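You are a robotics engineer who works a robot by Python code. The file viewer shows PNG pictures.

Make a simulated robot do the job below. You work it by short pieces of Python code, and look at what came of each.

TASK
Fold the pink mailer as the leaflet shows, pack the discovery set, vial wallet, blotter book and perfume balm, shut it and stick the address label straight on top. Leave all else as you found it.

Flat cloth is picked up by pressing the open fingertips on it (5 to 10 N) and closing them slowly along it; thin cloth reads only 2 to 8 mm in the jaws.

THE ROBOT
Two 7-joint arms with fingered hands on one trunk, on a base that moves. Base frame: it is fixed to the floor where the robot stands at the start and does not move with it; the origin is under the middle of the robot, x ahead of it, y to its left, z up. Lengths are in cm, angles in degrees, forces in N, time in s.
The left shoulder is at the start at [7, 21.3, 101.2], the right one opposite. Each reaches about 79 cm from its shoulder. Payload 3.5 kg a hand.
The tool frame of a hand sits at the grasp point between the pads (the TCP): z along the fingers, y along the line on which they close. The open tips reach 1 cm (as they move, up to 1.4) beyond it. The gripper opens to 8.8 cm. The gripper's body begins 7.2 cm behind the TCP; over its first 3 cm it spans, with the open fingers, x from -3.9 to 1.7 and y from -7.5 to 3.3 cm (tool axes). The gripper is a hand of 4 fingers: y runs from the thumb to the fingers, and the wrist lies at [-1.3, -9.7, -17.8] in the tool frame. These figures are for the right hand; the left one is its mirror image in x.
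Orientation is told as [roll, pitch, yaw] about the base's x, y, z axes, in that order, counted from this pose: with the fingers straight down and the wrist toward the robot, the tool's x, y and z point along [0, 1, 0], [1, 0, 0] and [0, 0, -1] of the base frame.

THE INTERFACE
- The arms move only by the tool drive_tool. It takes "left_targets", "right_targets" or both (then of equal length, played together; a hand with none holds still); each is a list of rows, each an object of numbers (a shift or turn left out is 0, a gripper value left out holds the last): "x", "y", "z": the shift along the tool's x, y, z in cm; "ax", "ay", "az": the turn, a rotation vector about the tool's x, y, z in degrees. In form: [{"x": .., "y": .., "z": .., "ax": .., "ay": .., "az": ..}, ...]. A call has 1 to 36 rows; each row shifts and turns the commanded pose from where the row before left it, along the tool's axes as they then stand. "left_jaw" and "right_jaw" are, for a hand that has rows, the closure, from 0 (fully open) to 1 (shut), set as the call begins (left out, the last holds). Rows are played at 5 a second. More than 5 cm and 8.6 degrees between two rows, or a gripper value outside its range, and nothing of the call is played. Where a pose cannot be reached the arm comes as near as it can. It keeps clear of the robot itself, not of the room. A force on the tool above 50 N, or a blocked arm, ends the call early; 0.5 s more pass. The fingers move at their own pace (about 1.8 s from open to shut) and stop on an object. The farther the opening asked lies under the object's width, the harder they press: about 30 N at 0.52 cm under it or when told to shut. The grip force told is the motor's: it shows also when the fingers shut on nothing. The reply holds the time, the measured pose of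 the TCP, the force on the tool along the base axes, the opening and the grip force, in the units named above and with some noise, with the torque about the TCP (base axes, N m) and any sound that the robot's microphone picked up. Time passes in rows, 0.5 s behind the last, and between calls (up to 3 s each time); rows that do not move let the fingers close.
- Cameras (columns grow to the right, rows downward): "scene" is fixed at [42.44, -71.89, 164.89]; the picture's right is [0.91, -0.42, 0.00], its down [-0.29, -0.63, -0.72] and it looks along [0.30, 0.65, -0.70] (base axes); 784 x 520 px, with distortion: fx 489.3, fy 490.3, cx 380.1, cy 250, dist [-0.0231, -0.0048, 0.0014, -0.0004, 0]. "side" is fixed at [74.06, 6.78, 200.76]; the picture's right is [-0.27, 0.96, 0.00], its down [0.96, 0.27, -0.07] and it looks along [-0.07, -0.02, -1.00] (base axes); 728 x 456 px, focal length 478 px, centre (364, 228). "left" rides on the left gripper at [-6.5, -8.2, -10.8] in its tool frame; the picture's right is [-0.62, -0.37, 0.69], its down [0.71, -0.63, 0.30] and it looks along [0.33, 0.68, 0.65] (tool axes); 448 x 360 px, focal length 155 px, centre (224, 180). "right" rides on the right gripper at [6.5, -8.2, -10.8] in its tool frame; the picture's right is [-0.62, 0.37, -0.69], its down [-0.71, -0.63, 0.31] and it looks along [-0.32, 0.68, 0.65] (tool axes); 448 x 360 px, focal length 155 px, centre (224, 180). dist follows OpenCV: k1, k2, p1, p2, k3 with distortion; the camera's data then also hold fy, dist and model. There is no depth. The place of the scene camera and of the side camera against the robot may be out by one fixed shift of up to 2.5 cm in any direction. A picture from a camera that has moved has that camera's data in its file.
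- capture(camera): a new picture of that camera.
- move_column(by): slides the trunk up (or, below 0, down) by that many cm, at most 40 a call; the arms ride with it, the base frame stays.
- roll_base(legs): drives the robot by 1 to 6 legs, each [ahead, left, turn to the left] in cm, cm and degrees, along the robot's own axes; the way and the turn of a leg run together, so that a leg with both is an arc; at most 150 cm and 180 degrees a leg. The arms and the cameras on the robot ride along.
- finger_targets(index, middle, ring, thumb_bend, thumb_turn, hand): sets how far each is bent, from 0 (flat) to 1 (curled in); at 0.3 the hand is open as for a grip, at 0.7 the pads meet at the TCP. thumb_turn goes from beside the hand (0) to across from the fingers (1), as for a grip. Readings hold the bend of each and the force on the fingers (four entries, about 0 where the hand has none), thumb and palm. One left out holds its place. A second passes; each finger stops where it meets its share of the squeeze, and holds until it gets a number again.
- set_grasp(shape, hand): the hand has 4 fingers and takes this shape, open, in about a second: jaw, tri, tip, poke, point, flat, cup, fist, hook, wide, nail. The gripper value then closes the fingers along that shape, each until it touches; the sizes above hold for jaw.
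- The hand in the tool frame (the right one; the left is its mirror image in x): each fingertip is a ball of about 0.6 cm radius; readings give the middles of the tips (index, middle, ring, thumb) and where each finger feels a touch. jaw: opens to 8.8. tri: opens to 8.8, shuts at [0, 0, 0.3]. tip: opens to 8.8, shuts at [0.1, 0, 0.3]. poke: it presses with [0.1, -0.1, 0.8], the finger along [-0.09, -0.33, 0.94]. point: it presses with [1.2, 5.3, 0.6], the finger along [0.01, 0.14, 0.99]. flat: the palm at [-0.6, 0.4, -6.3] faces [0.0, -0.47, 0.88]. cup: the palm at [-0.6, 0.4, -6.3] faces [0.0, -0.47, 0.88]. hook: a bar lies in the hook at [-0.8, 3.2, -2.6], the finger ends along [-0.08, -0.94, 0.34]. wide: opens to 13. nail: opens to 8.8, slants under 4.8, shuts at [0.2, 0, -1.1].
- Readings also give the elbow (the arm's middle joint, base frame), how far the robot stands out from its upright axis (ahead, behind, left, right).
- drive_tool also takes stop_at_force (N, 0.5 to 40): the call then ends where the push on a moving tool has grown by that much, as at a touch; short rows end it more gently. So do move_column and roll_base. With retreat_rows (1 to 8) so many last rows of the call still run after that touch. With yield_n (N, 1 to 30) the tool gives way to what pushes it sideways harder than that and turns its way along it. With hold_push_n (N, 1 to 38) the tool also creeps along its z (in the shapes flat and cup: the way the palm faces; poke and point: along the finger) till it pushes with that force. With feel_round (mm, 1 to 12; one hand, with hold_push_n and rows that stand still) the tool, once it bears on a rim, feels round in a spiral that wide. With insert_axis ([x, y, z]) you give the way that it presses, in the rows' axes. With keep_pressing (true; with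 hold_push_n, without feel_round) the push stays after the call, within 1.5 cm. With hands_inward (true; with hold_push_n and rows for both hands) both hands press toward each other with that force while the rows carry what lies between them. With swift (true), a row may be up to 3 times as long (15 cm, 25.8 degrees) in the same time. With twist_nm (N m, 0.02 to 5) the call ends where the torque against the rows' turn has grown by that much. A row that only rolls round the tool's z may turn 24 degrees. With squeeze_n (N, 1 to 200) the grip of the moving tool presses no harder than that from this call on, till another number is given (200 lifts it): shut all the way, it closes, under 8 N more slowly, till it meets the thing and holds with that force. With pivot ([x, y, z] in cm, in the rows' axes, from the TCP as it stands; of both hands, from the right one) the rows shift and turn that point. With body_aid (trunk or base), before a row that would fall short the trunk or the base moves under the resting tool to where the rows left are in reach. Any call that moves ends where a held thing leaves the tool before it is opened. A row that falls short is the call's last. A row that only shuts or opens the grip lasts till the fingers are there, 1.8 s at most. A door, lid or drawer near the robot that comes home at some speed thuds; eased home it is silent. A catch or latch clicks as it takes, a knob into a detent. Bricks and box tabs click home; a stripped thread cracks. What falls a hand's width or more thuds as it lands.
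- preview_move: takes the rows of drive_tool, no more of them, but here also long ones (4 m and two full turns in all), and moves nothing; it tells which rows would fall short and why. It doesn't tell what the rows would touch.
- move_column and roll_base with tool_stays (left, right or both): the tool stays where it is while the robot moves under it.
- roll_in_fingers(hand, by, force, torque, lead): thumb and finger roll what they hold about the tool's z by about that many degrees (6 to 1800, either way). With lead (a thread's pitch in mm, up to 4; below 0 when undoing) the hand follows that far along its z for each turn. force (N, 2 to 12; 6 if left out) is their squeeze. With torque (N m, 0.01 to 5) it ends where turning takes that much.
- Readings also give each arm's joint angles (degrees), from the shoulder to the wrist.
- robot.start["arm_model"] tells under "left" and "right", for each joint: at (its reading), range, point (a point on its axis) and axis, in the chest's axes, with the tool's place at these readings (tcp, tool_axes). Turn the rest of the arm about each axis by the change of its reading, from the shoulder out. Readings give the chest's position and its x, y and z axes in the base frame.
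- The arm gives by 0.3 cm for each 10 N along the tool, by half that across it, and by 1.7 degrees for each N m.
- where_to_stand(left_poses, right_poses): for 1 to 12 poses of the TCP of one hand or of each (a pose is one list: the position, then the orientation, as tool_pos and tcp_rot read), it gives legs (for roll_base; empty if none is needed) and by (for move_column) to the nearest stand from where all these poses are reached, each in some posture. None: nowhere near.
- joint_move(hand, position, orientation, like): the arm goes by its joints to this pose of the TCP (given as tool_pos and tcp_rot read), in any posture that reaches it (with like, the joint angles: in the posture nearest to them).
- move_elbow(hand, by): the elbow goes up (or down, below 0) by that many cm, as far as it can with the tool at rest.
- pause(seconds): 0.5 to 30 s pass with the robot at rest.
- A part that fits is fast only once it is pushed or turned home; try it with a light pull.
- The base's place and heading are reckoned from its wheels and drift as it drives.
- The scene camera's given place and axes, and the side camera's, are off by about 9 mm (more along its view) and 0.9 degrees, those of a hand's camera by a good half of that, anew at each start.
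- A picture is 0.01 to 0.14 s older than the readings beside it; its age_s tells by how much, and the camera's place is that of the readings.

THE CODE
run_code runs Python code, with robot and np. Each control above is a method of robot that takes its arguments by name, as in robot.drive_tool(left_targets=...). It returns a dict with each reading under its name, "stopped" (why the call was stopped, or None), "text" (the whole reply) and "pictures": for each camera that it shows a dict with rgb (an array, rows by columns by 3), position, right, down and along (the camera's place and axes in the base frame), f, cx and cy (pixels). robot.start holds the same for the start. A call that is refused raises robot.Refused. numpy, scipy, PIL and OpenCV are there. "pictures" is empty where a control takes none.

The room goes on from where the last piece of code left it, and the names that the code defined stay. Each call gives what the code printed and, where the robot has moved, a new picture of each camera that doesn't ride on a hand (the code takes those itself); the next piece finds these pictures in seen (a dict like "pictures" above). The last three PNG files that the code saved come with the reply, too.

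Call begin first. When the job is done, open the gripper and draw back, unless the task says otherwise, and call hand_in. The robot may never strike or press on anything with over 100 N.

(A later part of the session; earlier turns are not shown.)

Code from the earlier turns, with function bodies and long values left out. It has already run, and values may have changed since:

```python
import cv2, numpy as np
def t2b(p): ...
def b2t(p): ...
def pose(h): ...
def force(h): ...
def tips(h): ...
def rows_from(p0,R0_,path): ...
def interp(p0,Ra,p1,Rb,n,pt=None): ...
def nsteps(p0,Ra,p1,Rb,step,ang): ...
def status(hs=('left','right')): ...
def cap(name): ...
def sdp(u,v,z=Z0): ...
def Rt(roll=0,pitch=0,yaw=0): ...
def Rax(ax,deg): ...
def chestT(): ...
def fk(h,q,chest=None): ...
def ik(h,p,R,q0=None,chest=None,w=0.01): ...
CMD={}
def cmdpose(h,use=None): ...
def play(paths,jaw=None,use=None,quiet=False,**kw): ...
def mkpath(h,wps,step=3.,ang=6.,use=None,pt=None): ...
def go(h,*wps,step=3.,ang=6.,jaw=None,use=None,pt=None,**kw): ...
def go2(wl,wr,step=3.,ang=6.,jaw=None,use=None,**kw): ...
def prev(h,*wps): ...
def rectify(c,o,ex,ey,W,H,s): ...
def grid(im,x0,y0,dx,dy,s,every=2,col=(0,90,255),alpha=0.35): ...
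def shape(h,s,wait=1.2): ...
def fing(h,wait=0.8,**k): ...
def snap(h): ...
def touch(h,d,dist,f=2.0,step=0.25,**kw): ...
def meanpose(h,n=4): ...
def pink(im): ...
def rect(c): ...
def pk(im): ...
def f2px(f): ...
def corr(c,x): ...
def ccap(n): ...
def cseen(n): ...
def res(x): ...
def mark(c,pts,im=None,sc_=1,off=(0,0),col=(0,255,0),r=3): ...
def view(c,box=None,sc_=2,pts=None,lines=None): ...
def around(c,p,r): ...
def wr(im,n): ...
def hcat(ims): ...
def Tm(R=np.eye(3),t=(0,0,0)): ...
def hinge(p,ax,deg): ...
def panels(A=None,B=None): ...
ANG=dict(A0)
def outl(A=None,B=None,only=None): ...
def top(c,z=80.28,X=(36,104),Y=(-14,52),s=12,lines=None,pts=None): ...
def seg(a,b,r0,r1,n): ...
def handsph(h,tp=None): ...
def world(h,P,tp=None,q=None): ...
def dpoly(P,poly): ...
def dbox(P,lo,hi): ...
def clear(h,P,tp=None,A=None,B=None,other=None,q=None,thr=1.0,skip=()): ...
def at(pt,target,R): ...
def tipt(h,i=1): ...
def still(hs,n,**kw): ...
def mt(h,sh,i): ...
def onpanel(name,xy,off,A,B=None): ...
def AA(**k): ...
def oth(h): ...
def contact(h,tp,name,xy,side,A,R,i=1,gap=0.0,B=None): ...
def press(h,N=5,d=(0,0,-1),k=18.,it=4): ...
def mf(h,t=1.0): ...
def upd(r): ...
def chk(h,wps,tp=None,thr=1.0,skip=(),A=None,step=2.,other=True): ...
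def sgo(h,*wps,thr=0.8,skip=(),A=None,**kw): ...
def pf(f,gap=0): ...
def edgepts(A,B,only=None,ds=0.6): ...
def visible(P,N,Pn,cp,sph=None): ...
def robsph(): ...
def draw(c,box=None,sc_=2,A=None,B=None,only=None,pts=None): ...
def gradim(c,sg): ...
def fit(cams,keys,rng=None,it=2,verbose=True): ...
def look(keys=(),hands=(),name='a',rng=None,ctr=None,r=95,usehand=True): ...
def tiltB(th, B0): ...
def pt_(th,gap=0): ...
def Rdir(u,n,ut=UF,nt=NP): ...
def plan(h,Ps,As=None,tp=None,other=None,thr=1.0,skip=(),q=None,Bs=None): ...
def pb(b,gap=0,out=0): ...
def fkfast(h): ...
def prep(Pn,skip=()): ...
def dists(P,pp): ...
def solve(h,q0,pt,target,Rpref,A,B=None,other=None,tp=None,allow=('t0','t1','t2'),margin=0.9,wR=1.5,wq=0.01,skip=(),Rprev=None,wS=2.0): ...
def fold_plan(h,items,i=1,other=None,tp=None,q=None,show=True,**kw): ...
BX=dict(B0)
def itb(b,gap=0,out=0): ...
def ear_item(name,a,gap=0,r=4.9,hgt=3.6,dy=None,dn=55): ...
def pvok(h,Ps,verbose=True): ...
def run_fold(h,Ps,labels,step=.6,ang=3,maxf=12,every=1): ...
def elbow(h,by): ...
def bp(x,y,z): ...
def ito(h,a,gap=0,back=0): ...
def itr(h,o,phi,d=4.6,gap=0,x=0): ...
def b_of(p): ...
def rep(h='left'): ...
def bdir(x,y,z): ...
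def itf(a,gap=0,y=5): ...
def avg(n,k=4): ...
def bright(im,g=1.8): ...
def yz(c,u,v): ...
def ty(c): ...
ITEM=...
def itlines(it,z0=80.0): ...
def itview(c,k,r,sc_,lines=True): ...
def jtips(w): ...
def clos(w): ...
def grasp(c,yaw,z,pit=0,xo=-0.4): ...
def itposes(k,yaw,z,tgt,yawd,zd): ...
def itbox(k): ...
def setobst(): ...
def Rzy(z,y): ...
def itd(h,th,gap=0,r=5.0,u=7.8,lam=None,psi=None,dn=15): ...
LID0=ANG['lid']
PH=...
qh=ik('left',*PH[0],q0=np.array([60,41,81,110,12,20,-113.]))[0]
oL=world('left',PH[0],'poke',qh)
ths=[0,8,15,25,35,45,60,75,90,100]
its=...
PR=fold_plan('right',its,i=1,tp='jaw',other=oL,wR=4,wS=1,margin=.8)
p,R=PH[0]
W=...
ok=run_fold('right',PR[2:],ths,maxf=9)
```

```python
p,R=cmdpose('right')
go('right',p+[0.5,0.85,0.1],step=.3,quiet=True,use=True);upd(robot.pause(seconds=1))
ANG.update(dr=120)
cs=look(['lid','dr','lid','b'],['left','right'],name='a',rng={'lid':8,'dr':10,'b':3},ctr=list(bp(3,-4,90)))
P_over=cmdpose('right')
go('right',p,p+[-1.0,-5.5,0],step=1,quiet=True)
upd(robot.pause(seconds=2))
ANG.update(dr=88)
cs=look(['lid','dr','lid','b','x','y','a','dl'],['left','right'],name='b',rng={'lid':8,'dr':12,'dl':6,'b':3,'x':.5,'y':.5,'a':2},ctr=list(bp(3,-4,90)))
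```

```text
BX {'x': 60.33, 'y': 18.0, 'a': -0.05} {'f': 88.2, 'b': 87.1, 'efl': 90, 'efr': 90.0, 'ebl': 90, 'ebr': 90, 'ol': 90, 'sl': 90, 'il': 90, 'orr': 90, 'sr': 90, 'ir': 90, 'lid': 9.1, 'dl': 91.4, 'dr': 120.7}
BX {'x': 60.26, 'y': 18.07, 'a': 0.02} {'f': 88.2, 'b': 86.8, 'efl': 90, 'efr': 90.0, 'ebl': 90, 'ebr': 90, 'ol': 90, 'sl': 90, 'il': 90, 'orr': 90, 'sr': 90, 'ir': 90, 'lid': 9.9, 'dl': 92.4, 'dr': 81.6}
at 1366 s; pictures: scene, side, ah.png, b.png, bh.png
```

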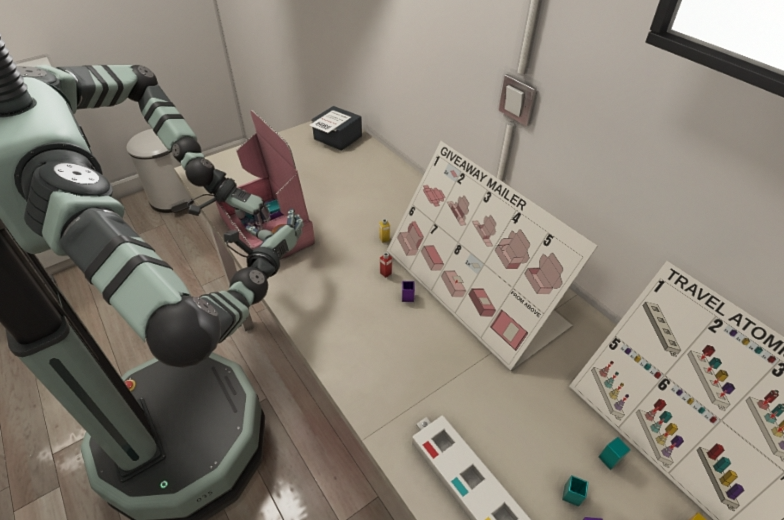

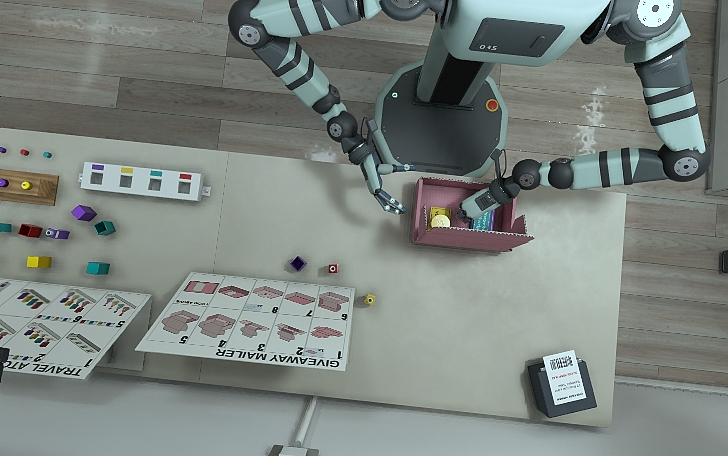

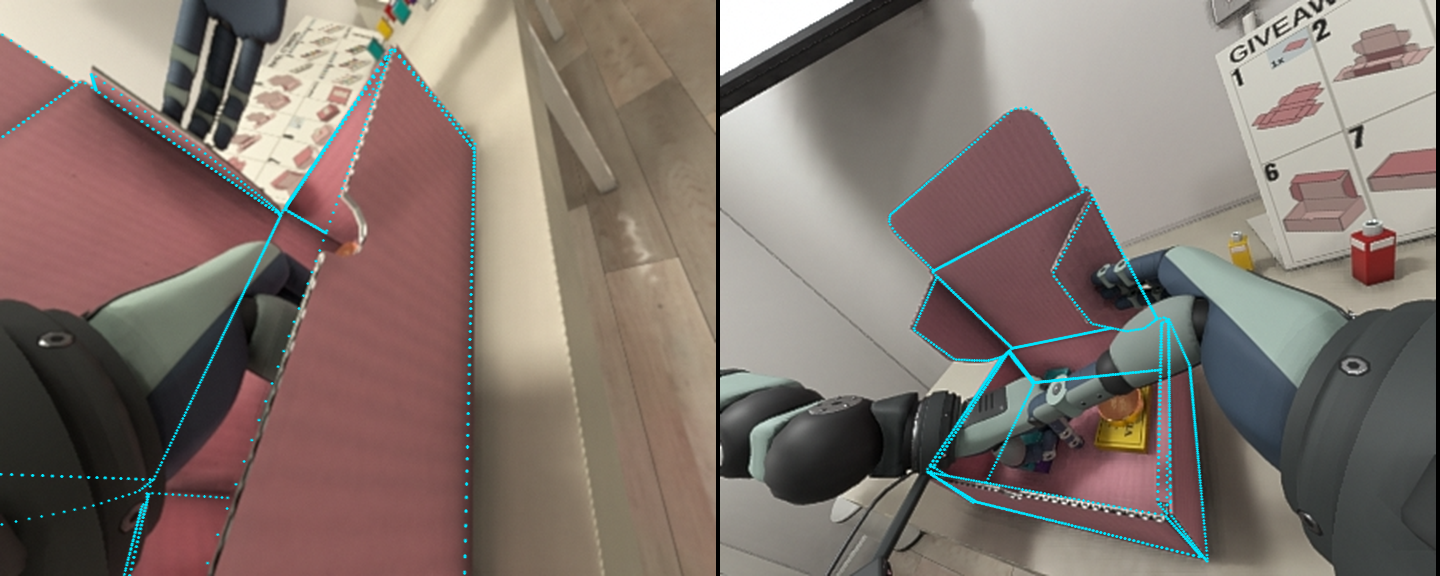

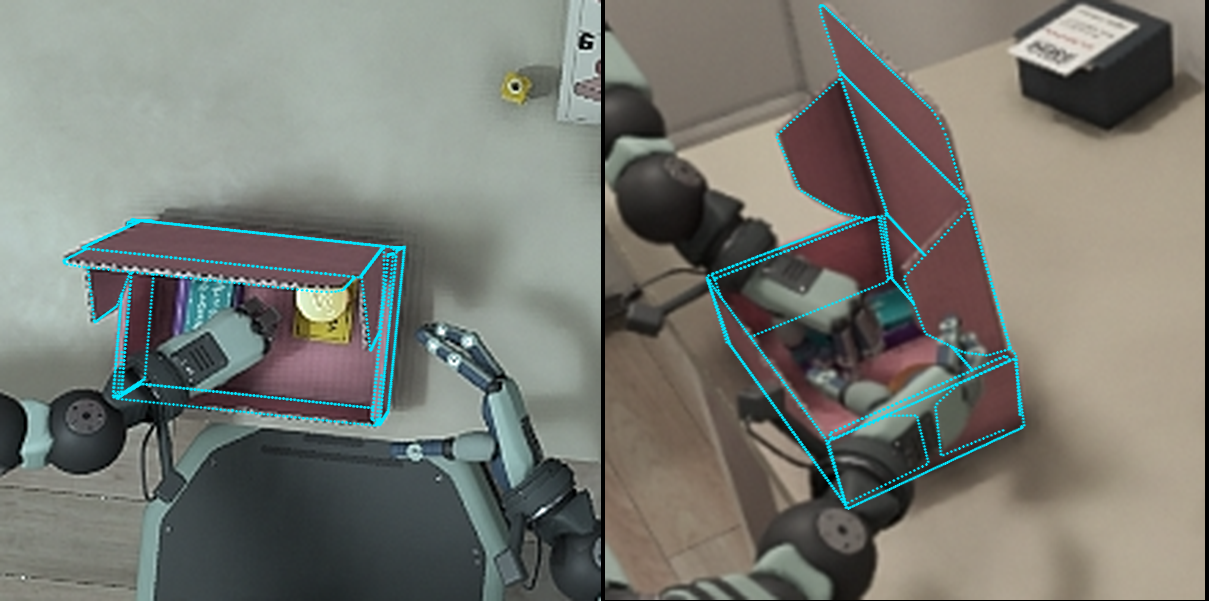

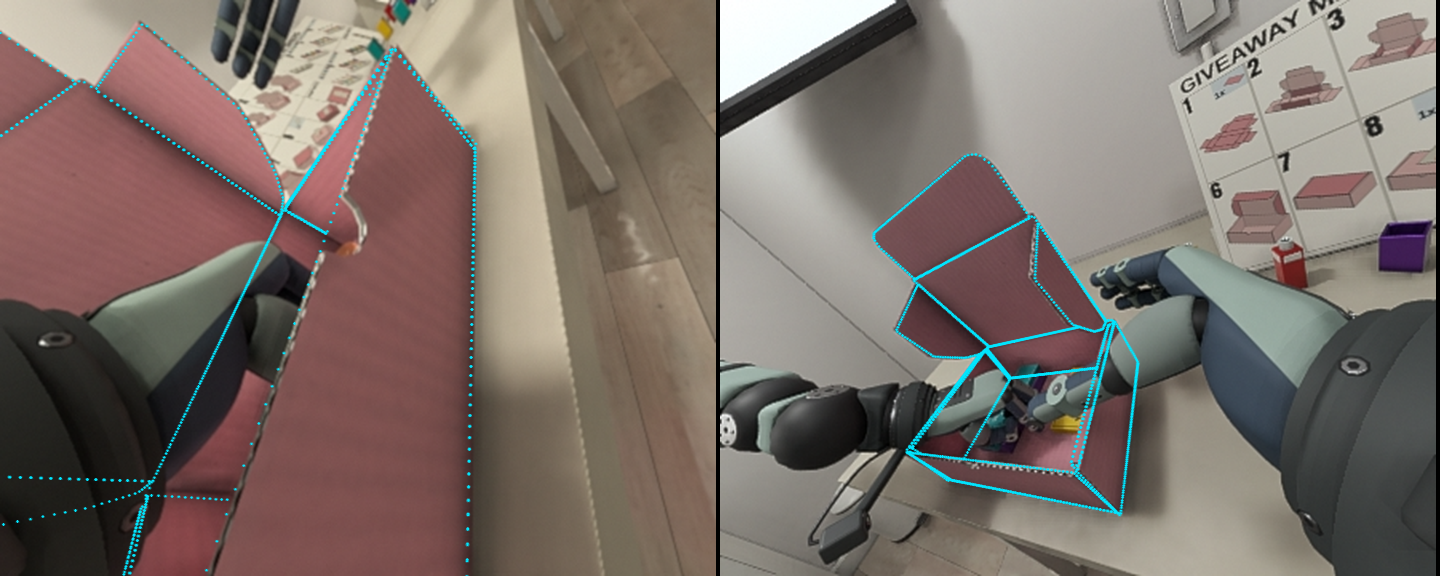

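```python
LID0=ANG['lid']
its=[itd('right',t,r=4.6,lam=l,gap=g) for t,l,g in[(82,0,1.0),(95,0,0),(108,-1,0),(118,-2,0),(125,-3,0)]]
PR2=fold_plan('right',its,i=1,other=oth('right'),wR=4,wS=1,margin=.8)
ok=run_fold('right',PR2,[82,95,108,118,125],maxf=9)
ANG.update(dr=126,lid=LID0-2)
cs=look(['lid','dr','lid','b'],['left','right'],name='a',rng={'lid':8,'dr':10,'b':3},ctr=list(bp(3,-4,90)))
go('right',PR2[2],PR2[0],PR2[0][0]+[-1,-3,0],step=1,quiet=True)
upd(robot.pause(seconds=2))
ANG.update(dr=88,lid=LID0)
cs=look(['lid','dr','lid','b','x','y','a','dl'],['left','right'],name='b',rng={'lid':8,'dr':12,'dl':6,'b':3,'x':.5,'y':.5,'a':2},ctr=list(bp(3,-4,90)))
```

```text
0 [63.1  5.  94.7] rpy [75 -2 -7] q [ 60  75  66 126 -31   2 -46] e0.0 
1 [62.8  7.  94.7] rpy [78 -2 -8] q [ 57  70  66 126 -37   4 -47] e0.0 dr[t0 -0.1 t1 0.0]
2 [63.   8.1 94.8] rpy [ 79  -3 -10] q [ 55  67  66 127 -41   7 -51] e0.0 dr[t0 -0.1 t1 0.0]
3 [63.3  8.9 94.9] rpy [ 78  -4 -12] q [ 53  64  67 127 -44  11 -54] e0.0 dr[t0 -0.1 t1 0.0]
4 [63.6  9.4 95. ] rpy [ 78  -5 -13] q [ 52  62  67 128 -46  14 -57] e0.0 dr[t0 -0.1 t1 0.0]
82 [0.1 0.2 0.2] [0.0, 0.0, 0.0, 0.0, 0.0, 0.0] other 10.1
95 [ 0.4 -0.6  0.2] [0.8, 0.2, 0.0, 0.0, 0.0, 0.1] other 10.8
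108 [-0.5 -1.   0.5] [1.3, 0.3, 0.0, 0.1, 0.1, 0.0] other 10.7
118 [-0.1 -1.4 -0.1] [2.0, 0.0, 0.0, 0.0, 0.0, 0.0] other 10.8
125 [-0.5 -1.9  0.7] [0.3, 1.6, 0.0, 0.1, 0.0, 0.0] other 10.7
BX {'x': 60.26, 'y': 18.07, 'a': 0.02} {'f': 88.2, 'b': 86.9, 'efl': 90, 'efr': 90.0, 'ebl': 90, 'ebr': 90, 'ol': 90, 'sl': 90, 'il': 90, 'orr': 90, 'sr': 90, 'ir': 90, 'lid': 4.4, 'dl': 92.4, 'dr': 127.7}
BX {'x': 60.33, 'y': 18.15, 'a': 0.02} {'f': 88.2, 'b': 86.9, 'efl': 90, 'efr': 90.0, 'ebl': 90, 'ebr': 90, 'ol': 90, 'sl': 90, 'il': 90, 'orr': 90, 'sr': 90, 'ir': 90, 'lid': 5.9, 'dl': 93.2, 'dr': 90.0}
at 1380 s; pictures: scene, side, ah.png, b.png, bh.png
```

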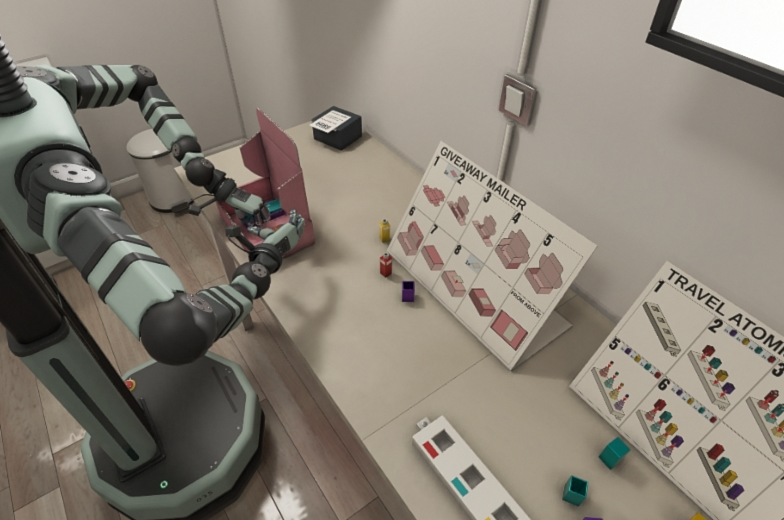

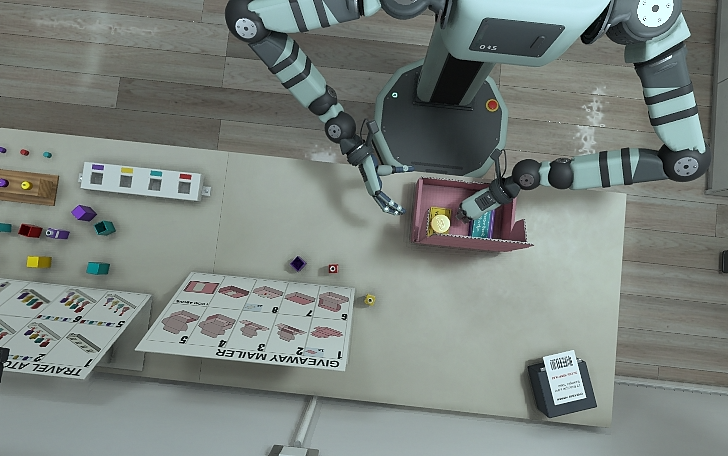

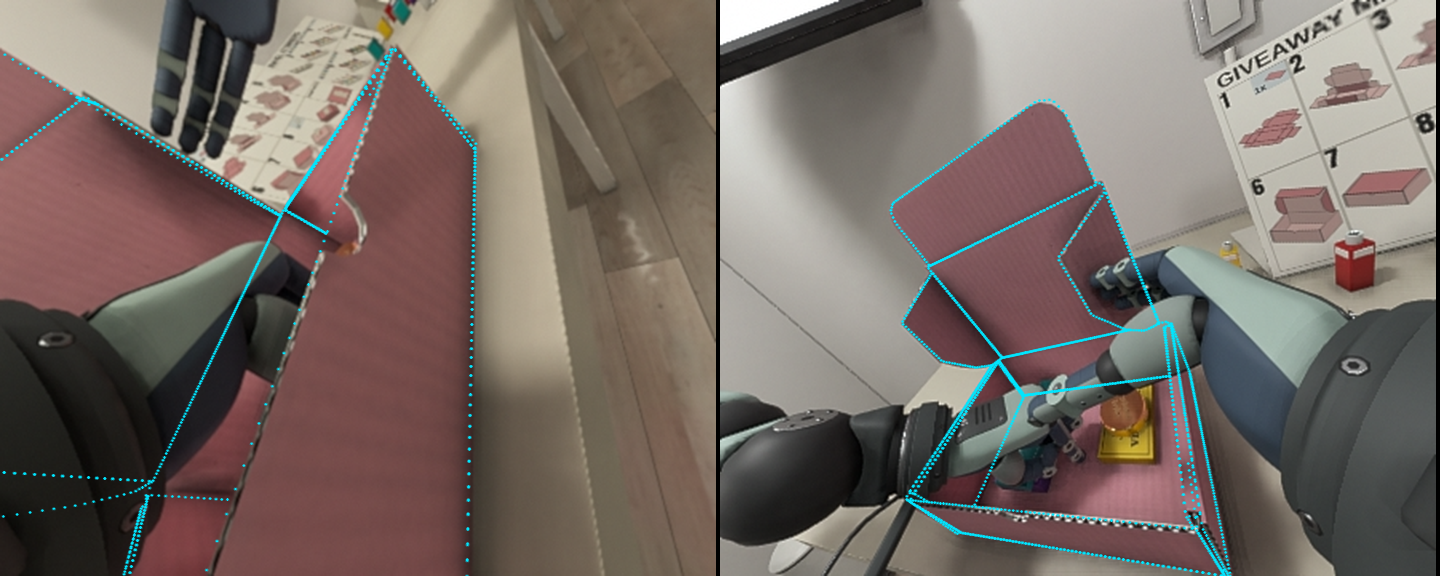

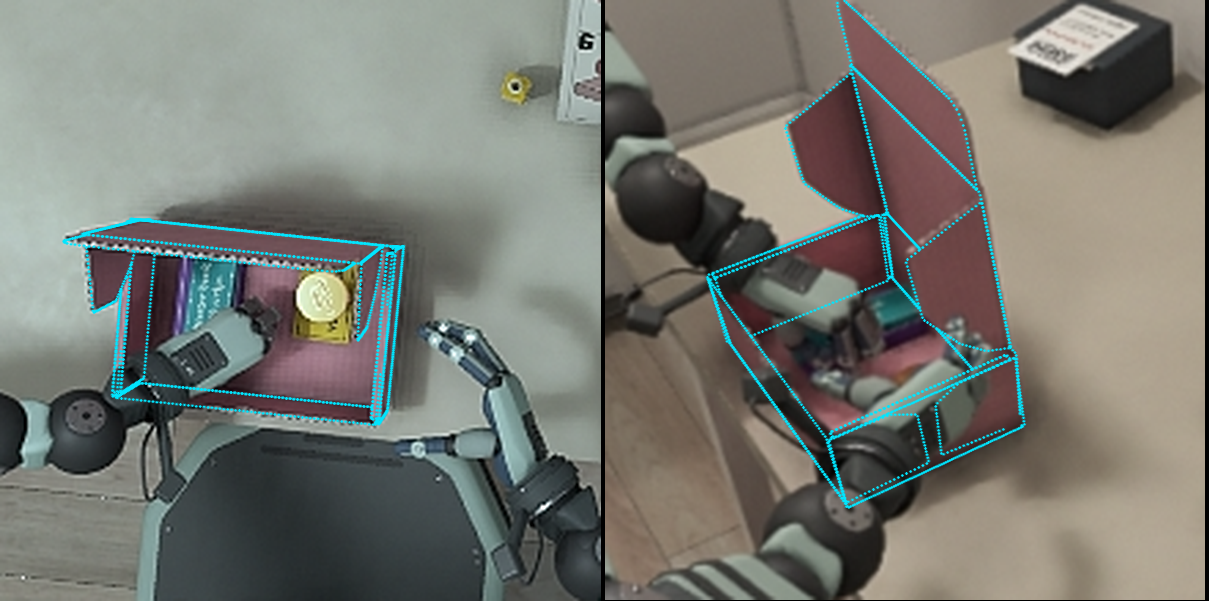

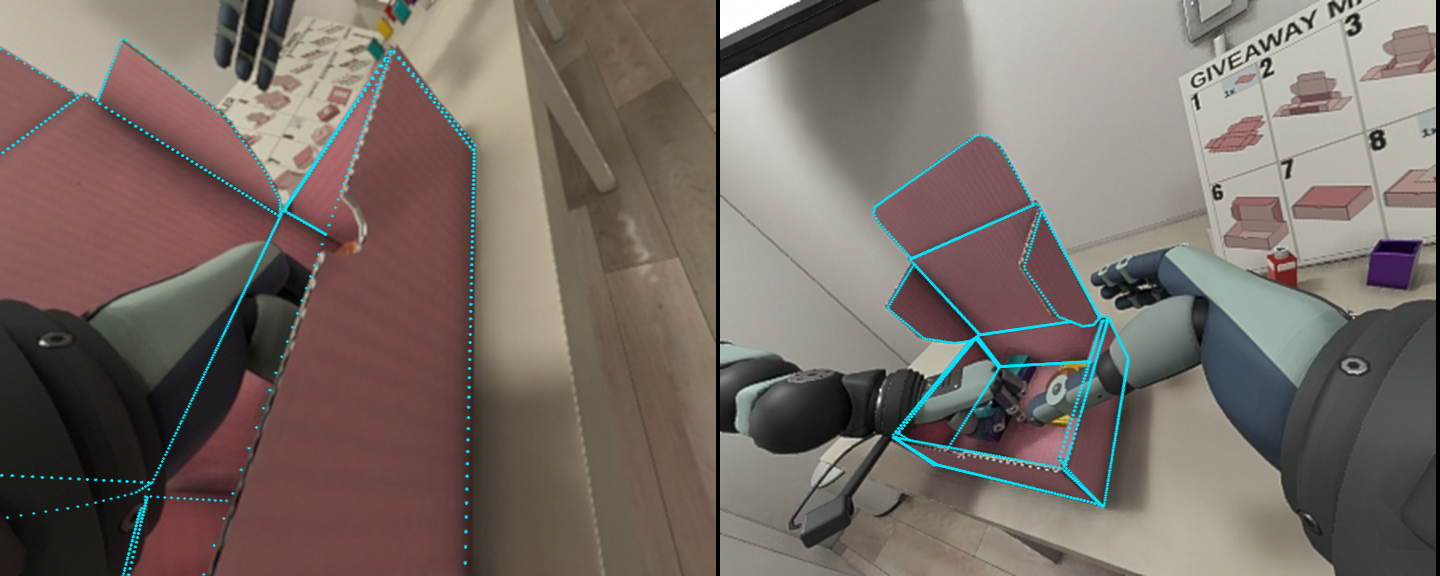

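```python
LID0=ANG['lid']
def ptuck(tau,lam,pit,r=4.6,y=-4.0,yaw=0):
    A=AA(t=tau,lid=LID0+lam);c=onpanel('t',(29.85+r,y),0,A)
    return at([-0.2,0,0.3],c,Rt(0,pit,BX['a']+yaw)),A
seqT=[(0,0,-3),(4,3,-18),(9,5,-30),(18,5,-42),(30,2,-50),(45,-3,-56),(60,-8,-62),(75,-12,-68),(90,-15,-74),(100,-16,-78)]
PT=[ptuck(*s) for s in seqT]
q=plan('right',[x[0] for x in PT],As=[x[1] for x in PT],tp='shut',other=oth('right'),thr=1.5,skip=('t',),q=np.array([90,70,80,120,40,20,-60.]))
P0=PT[0][0]
W=[(pose('right')[0]+[-2,-6,8],Rt(50,-5,0)),(np.array([62,0,113.]),Rt(15,-5,5)),(P0[0]+[0,0,5.5],P0[1]),P0]
print(pvok('right',W+[x[0] for x in PT[1:]]))
prev('right',*(W+[x[0] for x in PT[1:]]))
print(chk('right',W[:3]))
```

```text
0 [ 67.4  14.4 107.2] [117  17  82 108  82  16   1] 0.0 
1 [ 66.   14.4 107.1] [124  11  72 123  83  29  23] 0.0 
2 [ 64.9  14.4 106.9] [134  -5  57 131  83  37  51] 0.0 
3 [ 64.2  14.4 106.6] [140 -22  47 134  83  40  72] 1.9 
4 [ 64.3  14.4 106.3] [139 -22  43 133  83  45  72] 4.8 
5 [ 65.   14.4 105.8] [137 -22  40 130  83  49  72] 6.8 
6 [ 65.7  14.4 105.1] [134 -22  36 126  83  54  71] 8.7 
7 [ 66.3  14.4 104.1] [129 -22  32 121  83  59  69] 10.8 
8 [ 66.7  14.4 103.1] [124 -22  28 114  83  65  68] 12.8 other[cam 1.1]
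9 [ 66.9  14.4 102.3] [119 -22  26 109  83  69  67] 14.2 other[cam 0.0]
PREVIEW right hand would fall short: row 21, 22, 23, 24, 25, 26, 27 (row 21: the arm would meet the robot's body; short by 0.4 cm and 6.0 degrees; another posture of the arm reaches the last pose; with body_aid the robot looks for a place from which the rows are in reach)
False
right hand would fall short: row 7, 8, 9, 10, 11, 12, 13 (row 7: the arm would meet the robot's body; short by 0.6 cm and 9.0 degrees; another posture of the arm reaches the last pose; with body_aid the robot looks for a place from which the rows are in reach)
right fingertips at the last pose, as now bent (base frame): [[64.5, 26.3, 107.0], [64.9, 24.9, 107.1], [64.8, 23.5, 107.2], [62.5, 25.4, 97.2]]
0
at 1380 s; pictures: scene, side
```

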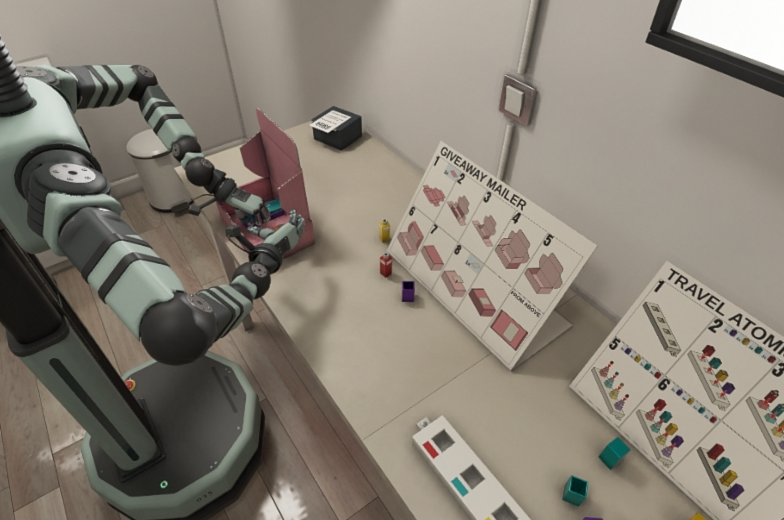

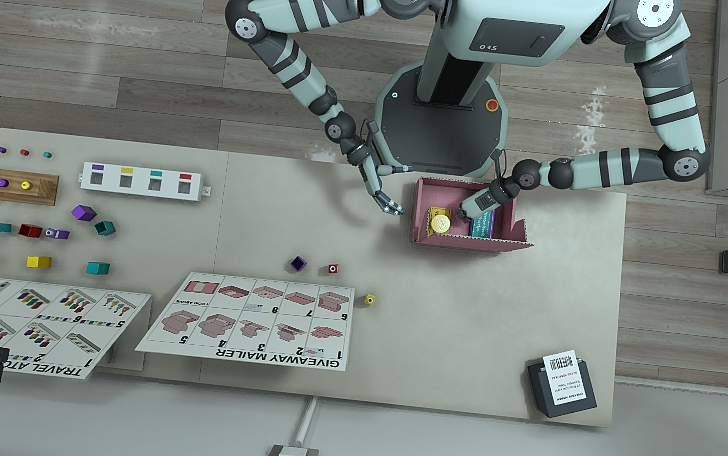

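```python
def ptuck(tau,lam,pit,r=4.6,y=-4.0,roll=0):
    A=AA(t=tau,lid=LID0+lam);c=onpanel('t',(29.85+r,y),0,A)
    return at([-0.2,0,0.3],c,Rt(roll,pit,BX['a'])),A
for roll,y in[(30,-6),(45,-6),(60,-6.5)]:
    print('roll',roll)
    PT=[ptuck(*s,y=y,roll=roll) for s in seqT]
    q=plan('right',[x[0] for x in PT],As=[x[1] for x in PT],tp='shut',other=oth('right'),thr=1.5,skip=('t',),q=np.array([80,70,70,120,10,0,-40.]))
    P0=PT[0][0]
    W=[(pose('right')[0]+[0,-6,7],Rt(60,-5,0)),(P0[0]-P0[1][:,2]*7,P0[1]),P0]
    print(pvok('right',W+[x[0] for x in PT[1:]]))
```

```text
roll 30
0 [ 67.4  12.2 107.3] [113  45  77 121  49  18  -6] 0.0 
1 [ 66.   12.2 107.1] [109  49  76 133  42  40 -14] 0.0 
2 [ 64.9  12.2 106.9] [ 98  55  74 139  18  56 -42] 0.1 
3 [ 64.1  12.2 106.6] [  68   54   79  141  -45   54 -114] 0.2 
4 [ 64.2  12.2 106.3] [  58   50   80  139  -62   43 -134] 0.0 
5 [ 64.9  12.2 105.8] [  55   49   79  135  -65   34 -138] 0.0 
6 [ 65.7  12.2 105.1] [  52   47   78  130  -68   25 -139] 0.0 
7 [ 66.2  12.2 104.2] [  50   45   77  124  -70   16 -139] 0.0 
8 [ 66.7  12.2 103.1] [  48   43   76  117  -73    8 -139] 0.0 
9 [ 66.8  12.2 102.3] [  47   41   76  112  -75    3 -138] 0.0 
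True
roll 45
0 [ 67.4  12.1 107.3] [103  55  80 123  33  17 -14] 0.0 
1 [ 66.   12.1 107.1] [ 95  61  78 132  16  32 -34] 0.0 
2 [ 64.9  12.1 106.9] [ 84  63  77 136  -9  37 -63] 0.0 
3 [ 64.1  12.1 106.6] [ 70  62  75 136 -35  32 -92] 0.0 
4 [ 64.3  12.1 106.3] [  64   59   75  133  -46   24 -105] 0.0 
5 [ 64.9  12.1 105.8] [  61   57   74  129  -52   18 -111] 0.0 
6 [ 65.7  12.1 105.1] [  58   54   74  124  -56   11 -114] 0.0 
7 [ 66.2  12.1 104.2] [  56   51   74  118  -60    4 -116] 0.0 
8 [ 66.7  12.1 103.1] [  53   48   74  111  -65   -4 -117] 0.0 dr[th 1.3]
9 [ 66.8  12.1 102.3] [  51   46   74  106  -67   -8 -118] 0.0 dr[th 1.1 t3 1.4]
True
roll 60
0 [ 67.4  11.5 107.2] [ 92  62  80 122  14  12 -21] 0.0 
1 [ 66.   11.5 107.1] [ 84  66  78 127  -4  17 -42] 0.0 
2 [ 64.9  11.5 106.9] [ 76  66  77 129 -21  16 -62] 0.0 
3 [ 64.2  11.5 106.6] [ 68  64  75 128 -35  10 -80] 0.0 
4 [ 64.3  11.5 106.3] [ 64  62  75 124 -43   4 -88] 0.0 
5 [ 64.9  11.5 105.8] [ 62  59  74 120 -47  -1 -92] 0.0 
6 [ 65.7  11.5 105.1] [ 60  56  75 114 -52  -7 -95] 0.0 
7 [ 66.3  11.5 104.2] [ 57  53  75 108 -56 -13 -97] 0.0 dr[th 1.0 t3 1.3]
8 [ 66.7  11.5 103.1] [ 55  49  76 101 -60 -19 -98] 0.0 dr[th -0.2 t3 0.1]
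9 [ 66.9  11.5 102.3] [ 53  46  76  96 -64 -23 -99] 0.0 dr[th -0.5 t3 -0.2]
True
at 1380 s; pictures: scene, side
```

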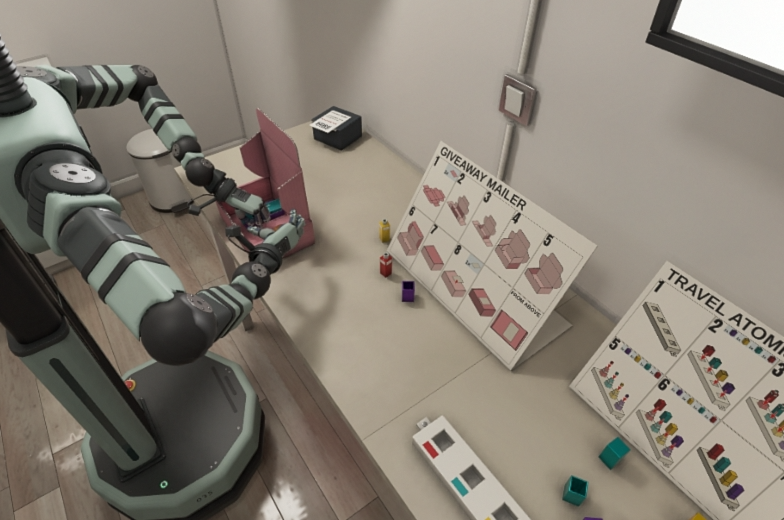

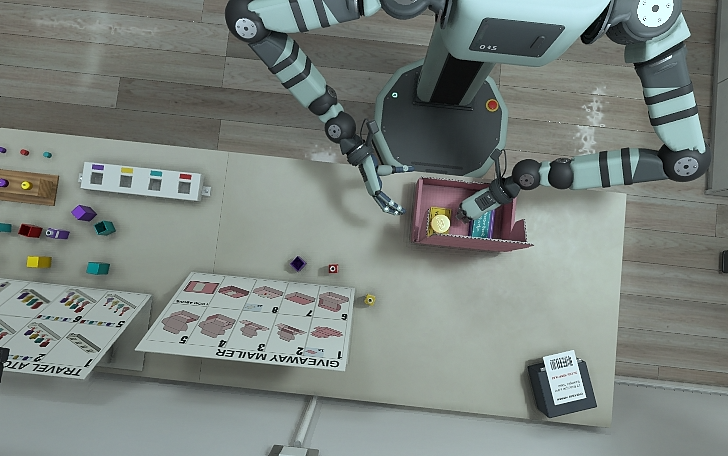

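```python
PT=[ptuck(*s,y=-4.8,roll=45) for s in seqT];P0=PT[0][0]
W=[(pose('right')[0]+[0,-6,7],Rt(60,-5,0)),(P0[0]-P0[1][:,2]*12+[-1,0,0],P0[1]),(P0[0]-P0[1][:,2]*7,P0[1]),P0]
ok=pvok('right',W+[x[0] for x in PT[1:]]);print(ok)
if ok:
    sgo('right',*W[:3],jaw=0.55,step=2.5,quiet=True);upd(robot.pause(seconds=1))
    sgo('right',W[3],step=1.2,thr=.5)
    cs=look(['lid','t'],['right'],name='a',rng={'lid':4,'t':6},ctr=list(bp(4,-2,98)))
    press('left',13)
    still(['right'],8,jaw={'right':1.0},squeeze_n=22,quiet=True);rep('right')
```

```text
True
right p [ 67.3   13.36 107.15] rpy [45.  -3.1 -0.1] F [-0.5  0.4  0.2] open 3.99 g 0.0 ff [0.0, 0.1, 0.1, 0.0, 0.1, 0.1] q [ 91  54  95 124  41  21 -15]
BX {'x': 60.33, 'y': 18.15, 'a': 0.02} {'f': 88.2, 'b': 86.9, 'efl': 90, 'efr': 90.0, 'ebl': 90, 'ebr': 90, 'ol': 90, 'sl': 90, 'il': 90, 'orr': 90, 'sr': 90, 'ir': 90, 'lid': 5.7, 'dl': 93.2, 'dr': 90.0, 't': 0.4}
left press 10.3
0.0 g 22.3 [13.6, 5.2, 4.8, 0.1, 23.0, 0.0] [ 0.2  0.2 -0.8] [array([-4.19, 27.17]), array([-5.17, 26.25]), array([-4.74, 26.86])]
at 1391 s; pictures: scene, side, a.png, ah.png
```

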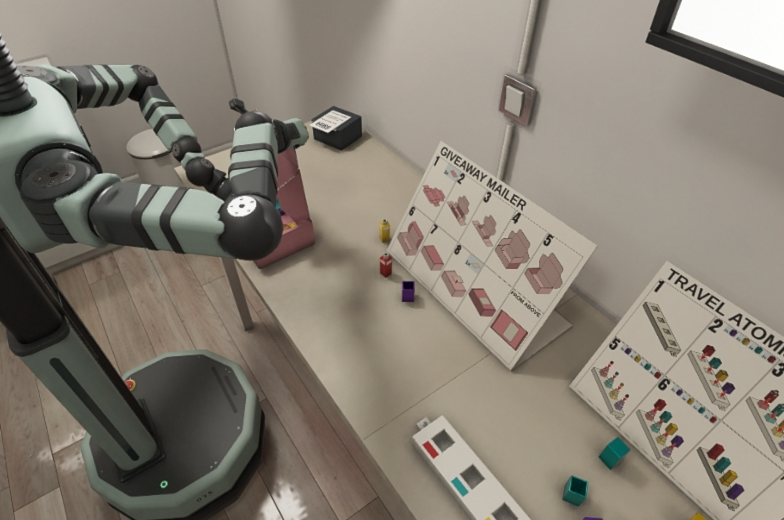

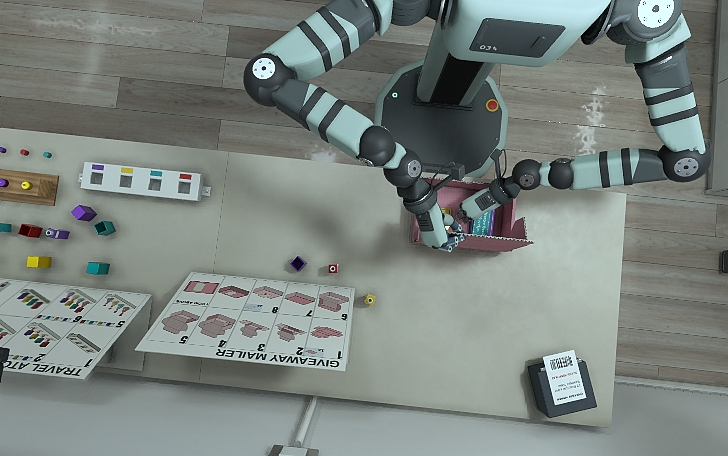

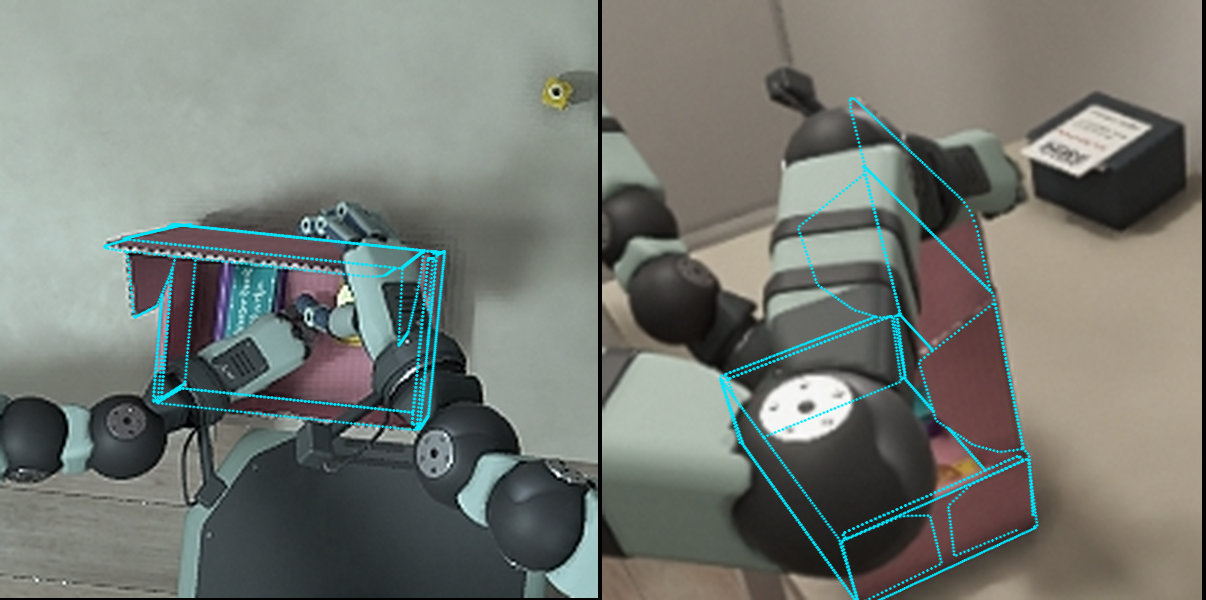

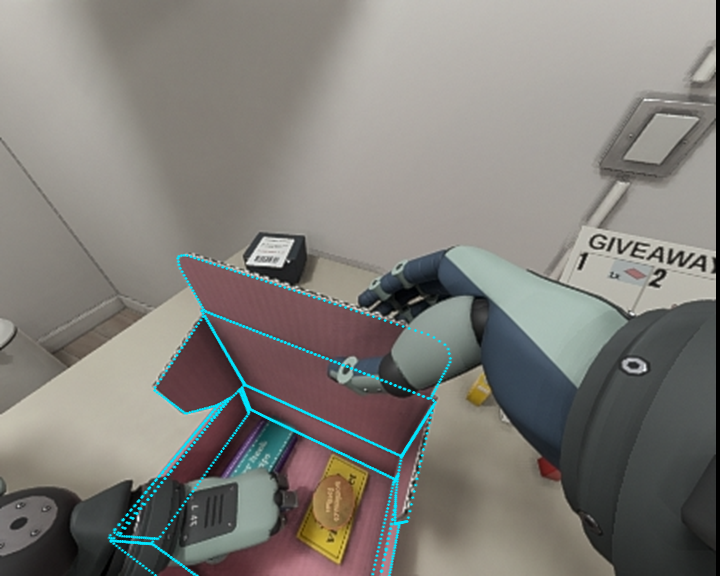

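```python
ok=run_fold('right',[x[0] for x in PT[1:4]],seqT[1:4],maxf=14,step=.4,ang=3)
ANG.update(t=18,lid=LID0+5)
cs=look(['lid','t','lid','b'],['left','right'],name='a',rng={'lid':8,'t':18,'b':3},ctr=list(bp(4,-2,98)))
if ok and ANG['t']>8:
    ok=run_fold('right',[x[0] for x in PT[4:6]],seqT[4:6],maxf=14,step=.3,ang=2)
    ANG.update(t=45,lid=LID0-3)
    cs=look(['lid','t','lid','b'],['left','right'],name='a',rng={'lid':8,'t':18,'b':3},ctr=list(bp(4,-2,98)))
status()
```

```text
(4, 3, -18) [-0.5 -0.1  0.4] [14.1, 3.8, 4.3, 0.0, 22.1, 0.0] other 10.5
(9, 5, -30) [-1.4 -0.8  1.1] [15.9, 3.4, 3.6, 0.0, 23.1, 0.0] other 10.4
(18, 5, -42) [-2.1 -1.8  3.8] [18.4, 3.6, 2.2, 0.0, 24.2, 0.0] other 9.8
BX {'x': 60.33, 'y': 18.15, 'a': 0.02} {'f': 88.2, 'b': 86.8, 'efl': 90, 'efr': 90.0, 'ebl': 90, 'ebr': 90, 'ol': 90, 'sl': 90, 'il': 90, 'orr': 90, 'sr': 90, 'ir': 90, 'lid': 13.5, 'dl': 93.2, 'dr': 90.0, 't': 12.0}
(30, 2, -50) [0.1 0.5 1.6] [19.6, 3.8, 2.2, 0.0, 24.7, 0.1] other 11.0
(45, -3, -56) [-0.6  1.9  2.6] [19.4, 4.5, 1.9, 0.0, 23.5, 0.1] other 9.9
BX {'x': 60.33, 'y': 18.15, 'a': 0.02} {'f': 88.2, 'b': 86.8, 'efl': 90, 'efr': 90.0, 'ebl': 90, 'ebr': 90, 'ol': 90, 'sl': 90, 'il': 90, 'orr': 90, 'sr': 90, 'ir': 90, 'lid': 5.8, 'dl': 93.2, 'dr': 90.0, 't': 37.2}
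left p [58.88 18.2  81.06] rpy [  3.2 -15.  -53. ] F [-0.7 -1.5  9.8] open 0.01 g 0.1 ff [9.8, 0.0, 0.1, 0.1, 0.0, 0.0] q [  69   38   64  114   -3   35 -108]
right p [ 64.74  13.3  106.22] rpy [ 45.  -56.    0.4] F [-2.4  0.6  7. ] open 0.0 g 22.0 ff [19.4, 4.5, 1.9, 0.0, 23.5, 0.1] q [  51   56   88  131  -45   19 -114]
at 1402 s; pictures: scene, side, a.png, ah.png
```

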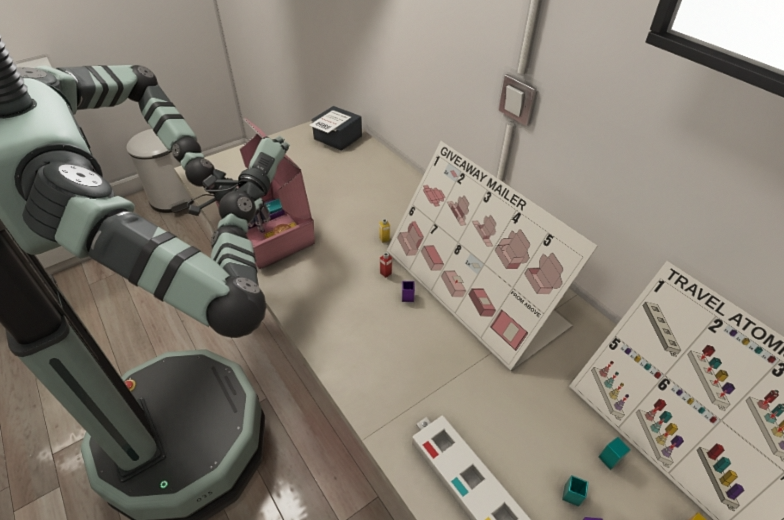

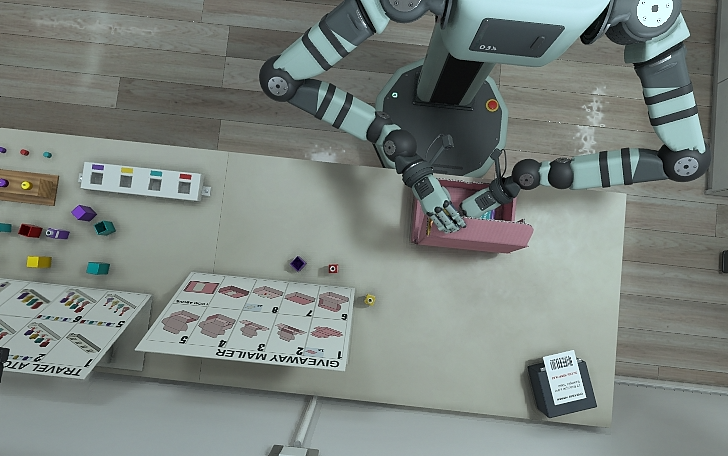

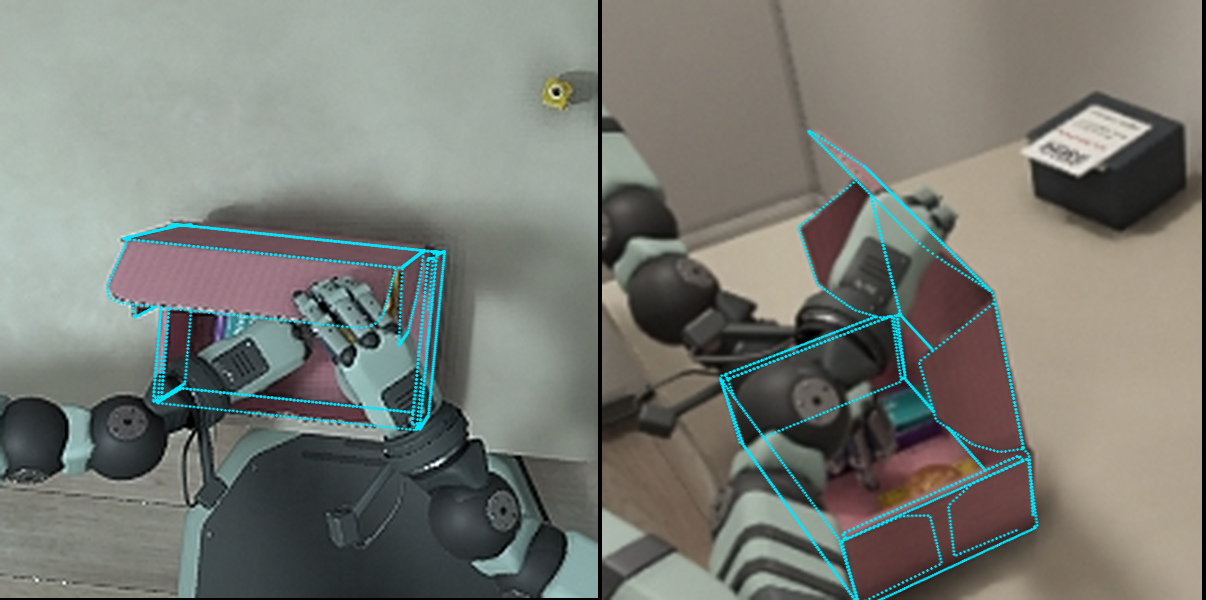

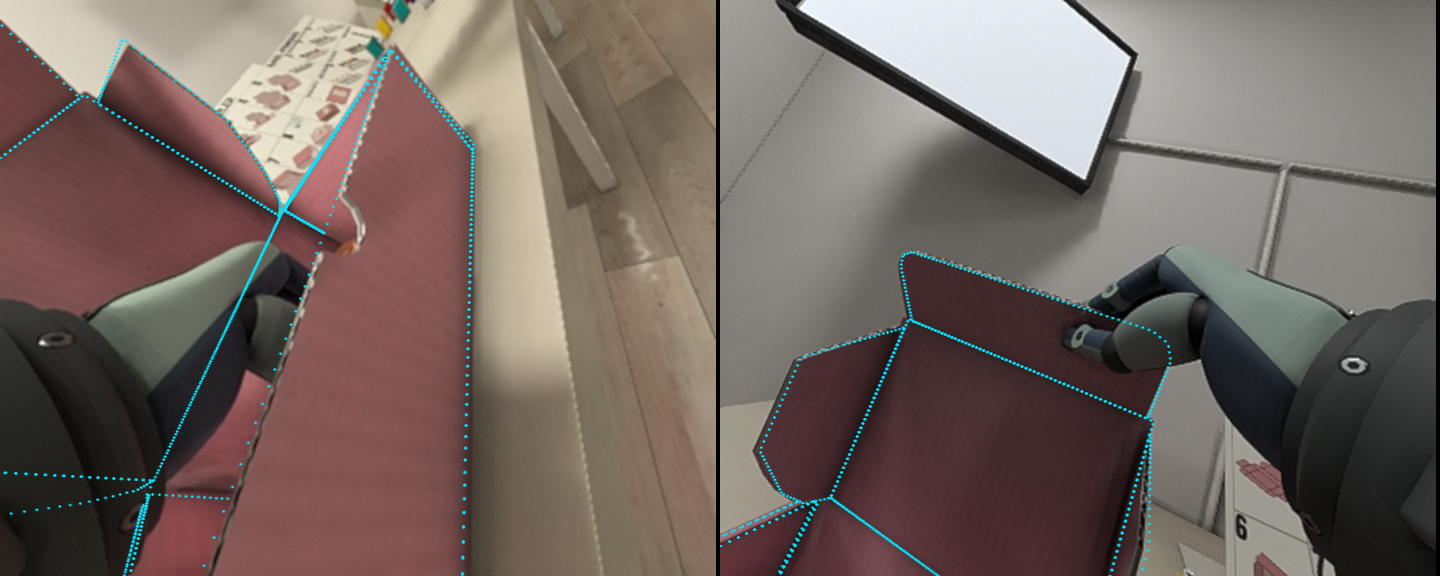

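```python
ok=run_fold('right',[x[0] for x in PT[6:9]],seqT[6:9],maxf=12,step=.4,ang=2)
ANG.update(t=86,lid=LID0-14)
cs=look(['lid','t','lid','b'],['left','right'],name='a',rng={'lid':8,'t':14,'b':3},ctr=list(bp(4,-2,98)))
status()
```

```text
(60, -8, -62) [0.1 0.4 1.6] [17.5, 6.4, 2.2, 0.0, 21.6, 0.0] other 9.9
(75, -12, -68) [0.4 1.1 1.4] [14.8, 6.8, 4.3, 0.0, 20.0, 0.0] other 9.8
(90, -15, -74) [1.2 1.5 0.9] [13.7, 7.7, 5.4, 0.0, 20.3, 0.1] other 8.6
BX {'x': 60.33, 'y': 18.15, 'a': 0.02} {'f': 88.2, 'b': 86.4, 'efl': 90, 'efr': 90.0, 'ebl': 90, 'ebr': 90, 'ol': 90, 'sl': 90, 'il': 90, 'orr': 90, 'sr': 90, 'ir': 90, 'lid': -7.9, 'dl': 93.2, 'dr': 90.0, 't': 87.9}
left p [58.9  18.2  81.06] rpy [  3.1 -15.  -53.2] F [ 0.3 -1.2  8.5] open 0.01 g 0.1 ff [9.6, 0.0, 0.1, 0.0, 0.0, 0.0] q [  69   38   64  114   -3   35 -108]
right p [ 66.58  13.42 103.55] rpy [ 44.5 -74.8   0.3] F [-0.4  2.   6.4] open 0.0 g 21.6 ff [13.7, 7.7, 5.4, 0.0, 20.3, 0.1] q [  44   48   88  113  -56   -5 -123]
at 1407 s; pictures: scene, side, a.png, ah.png
```

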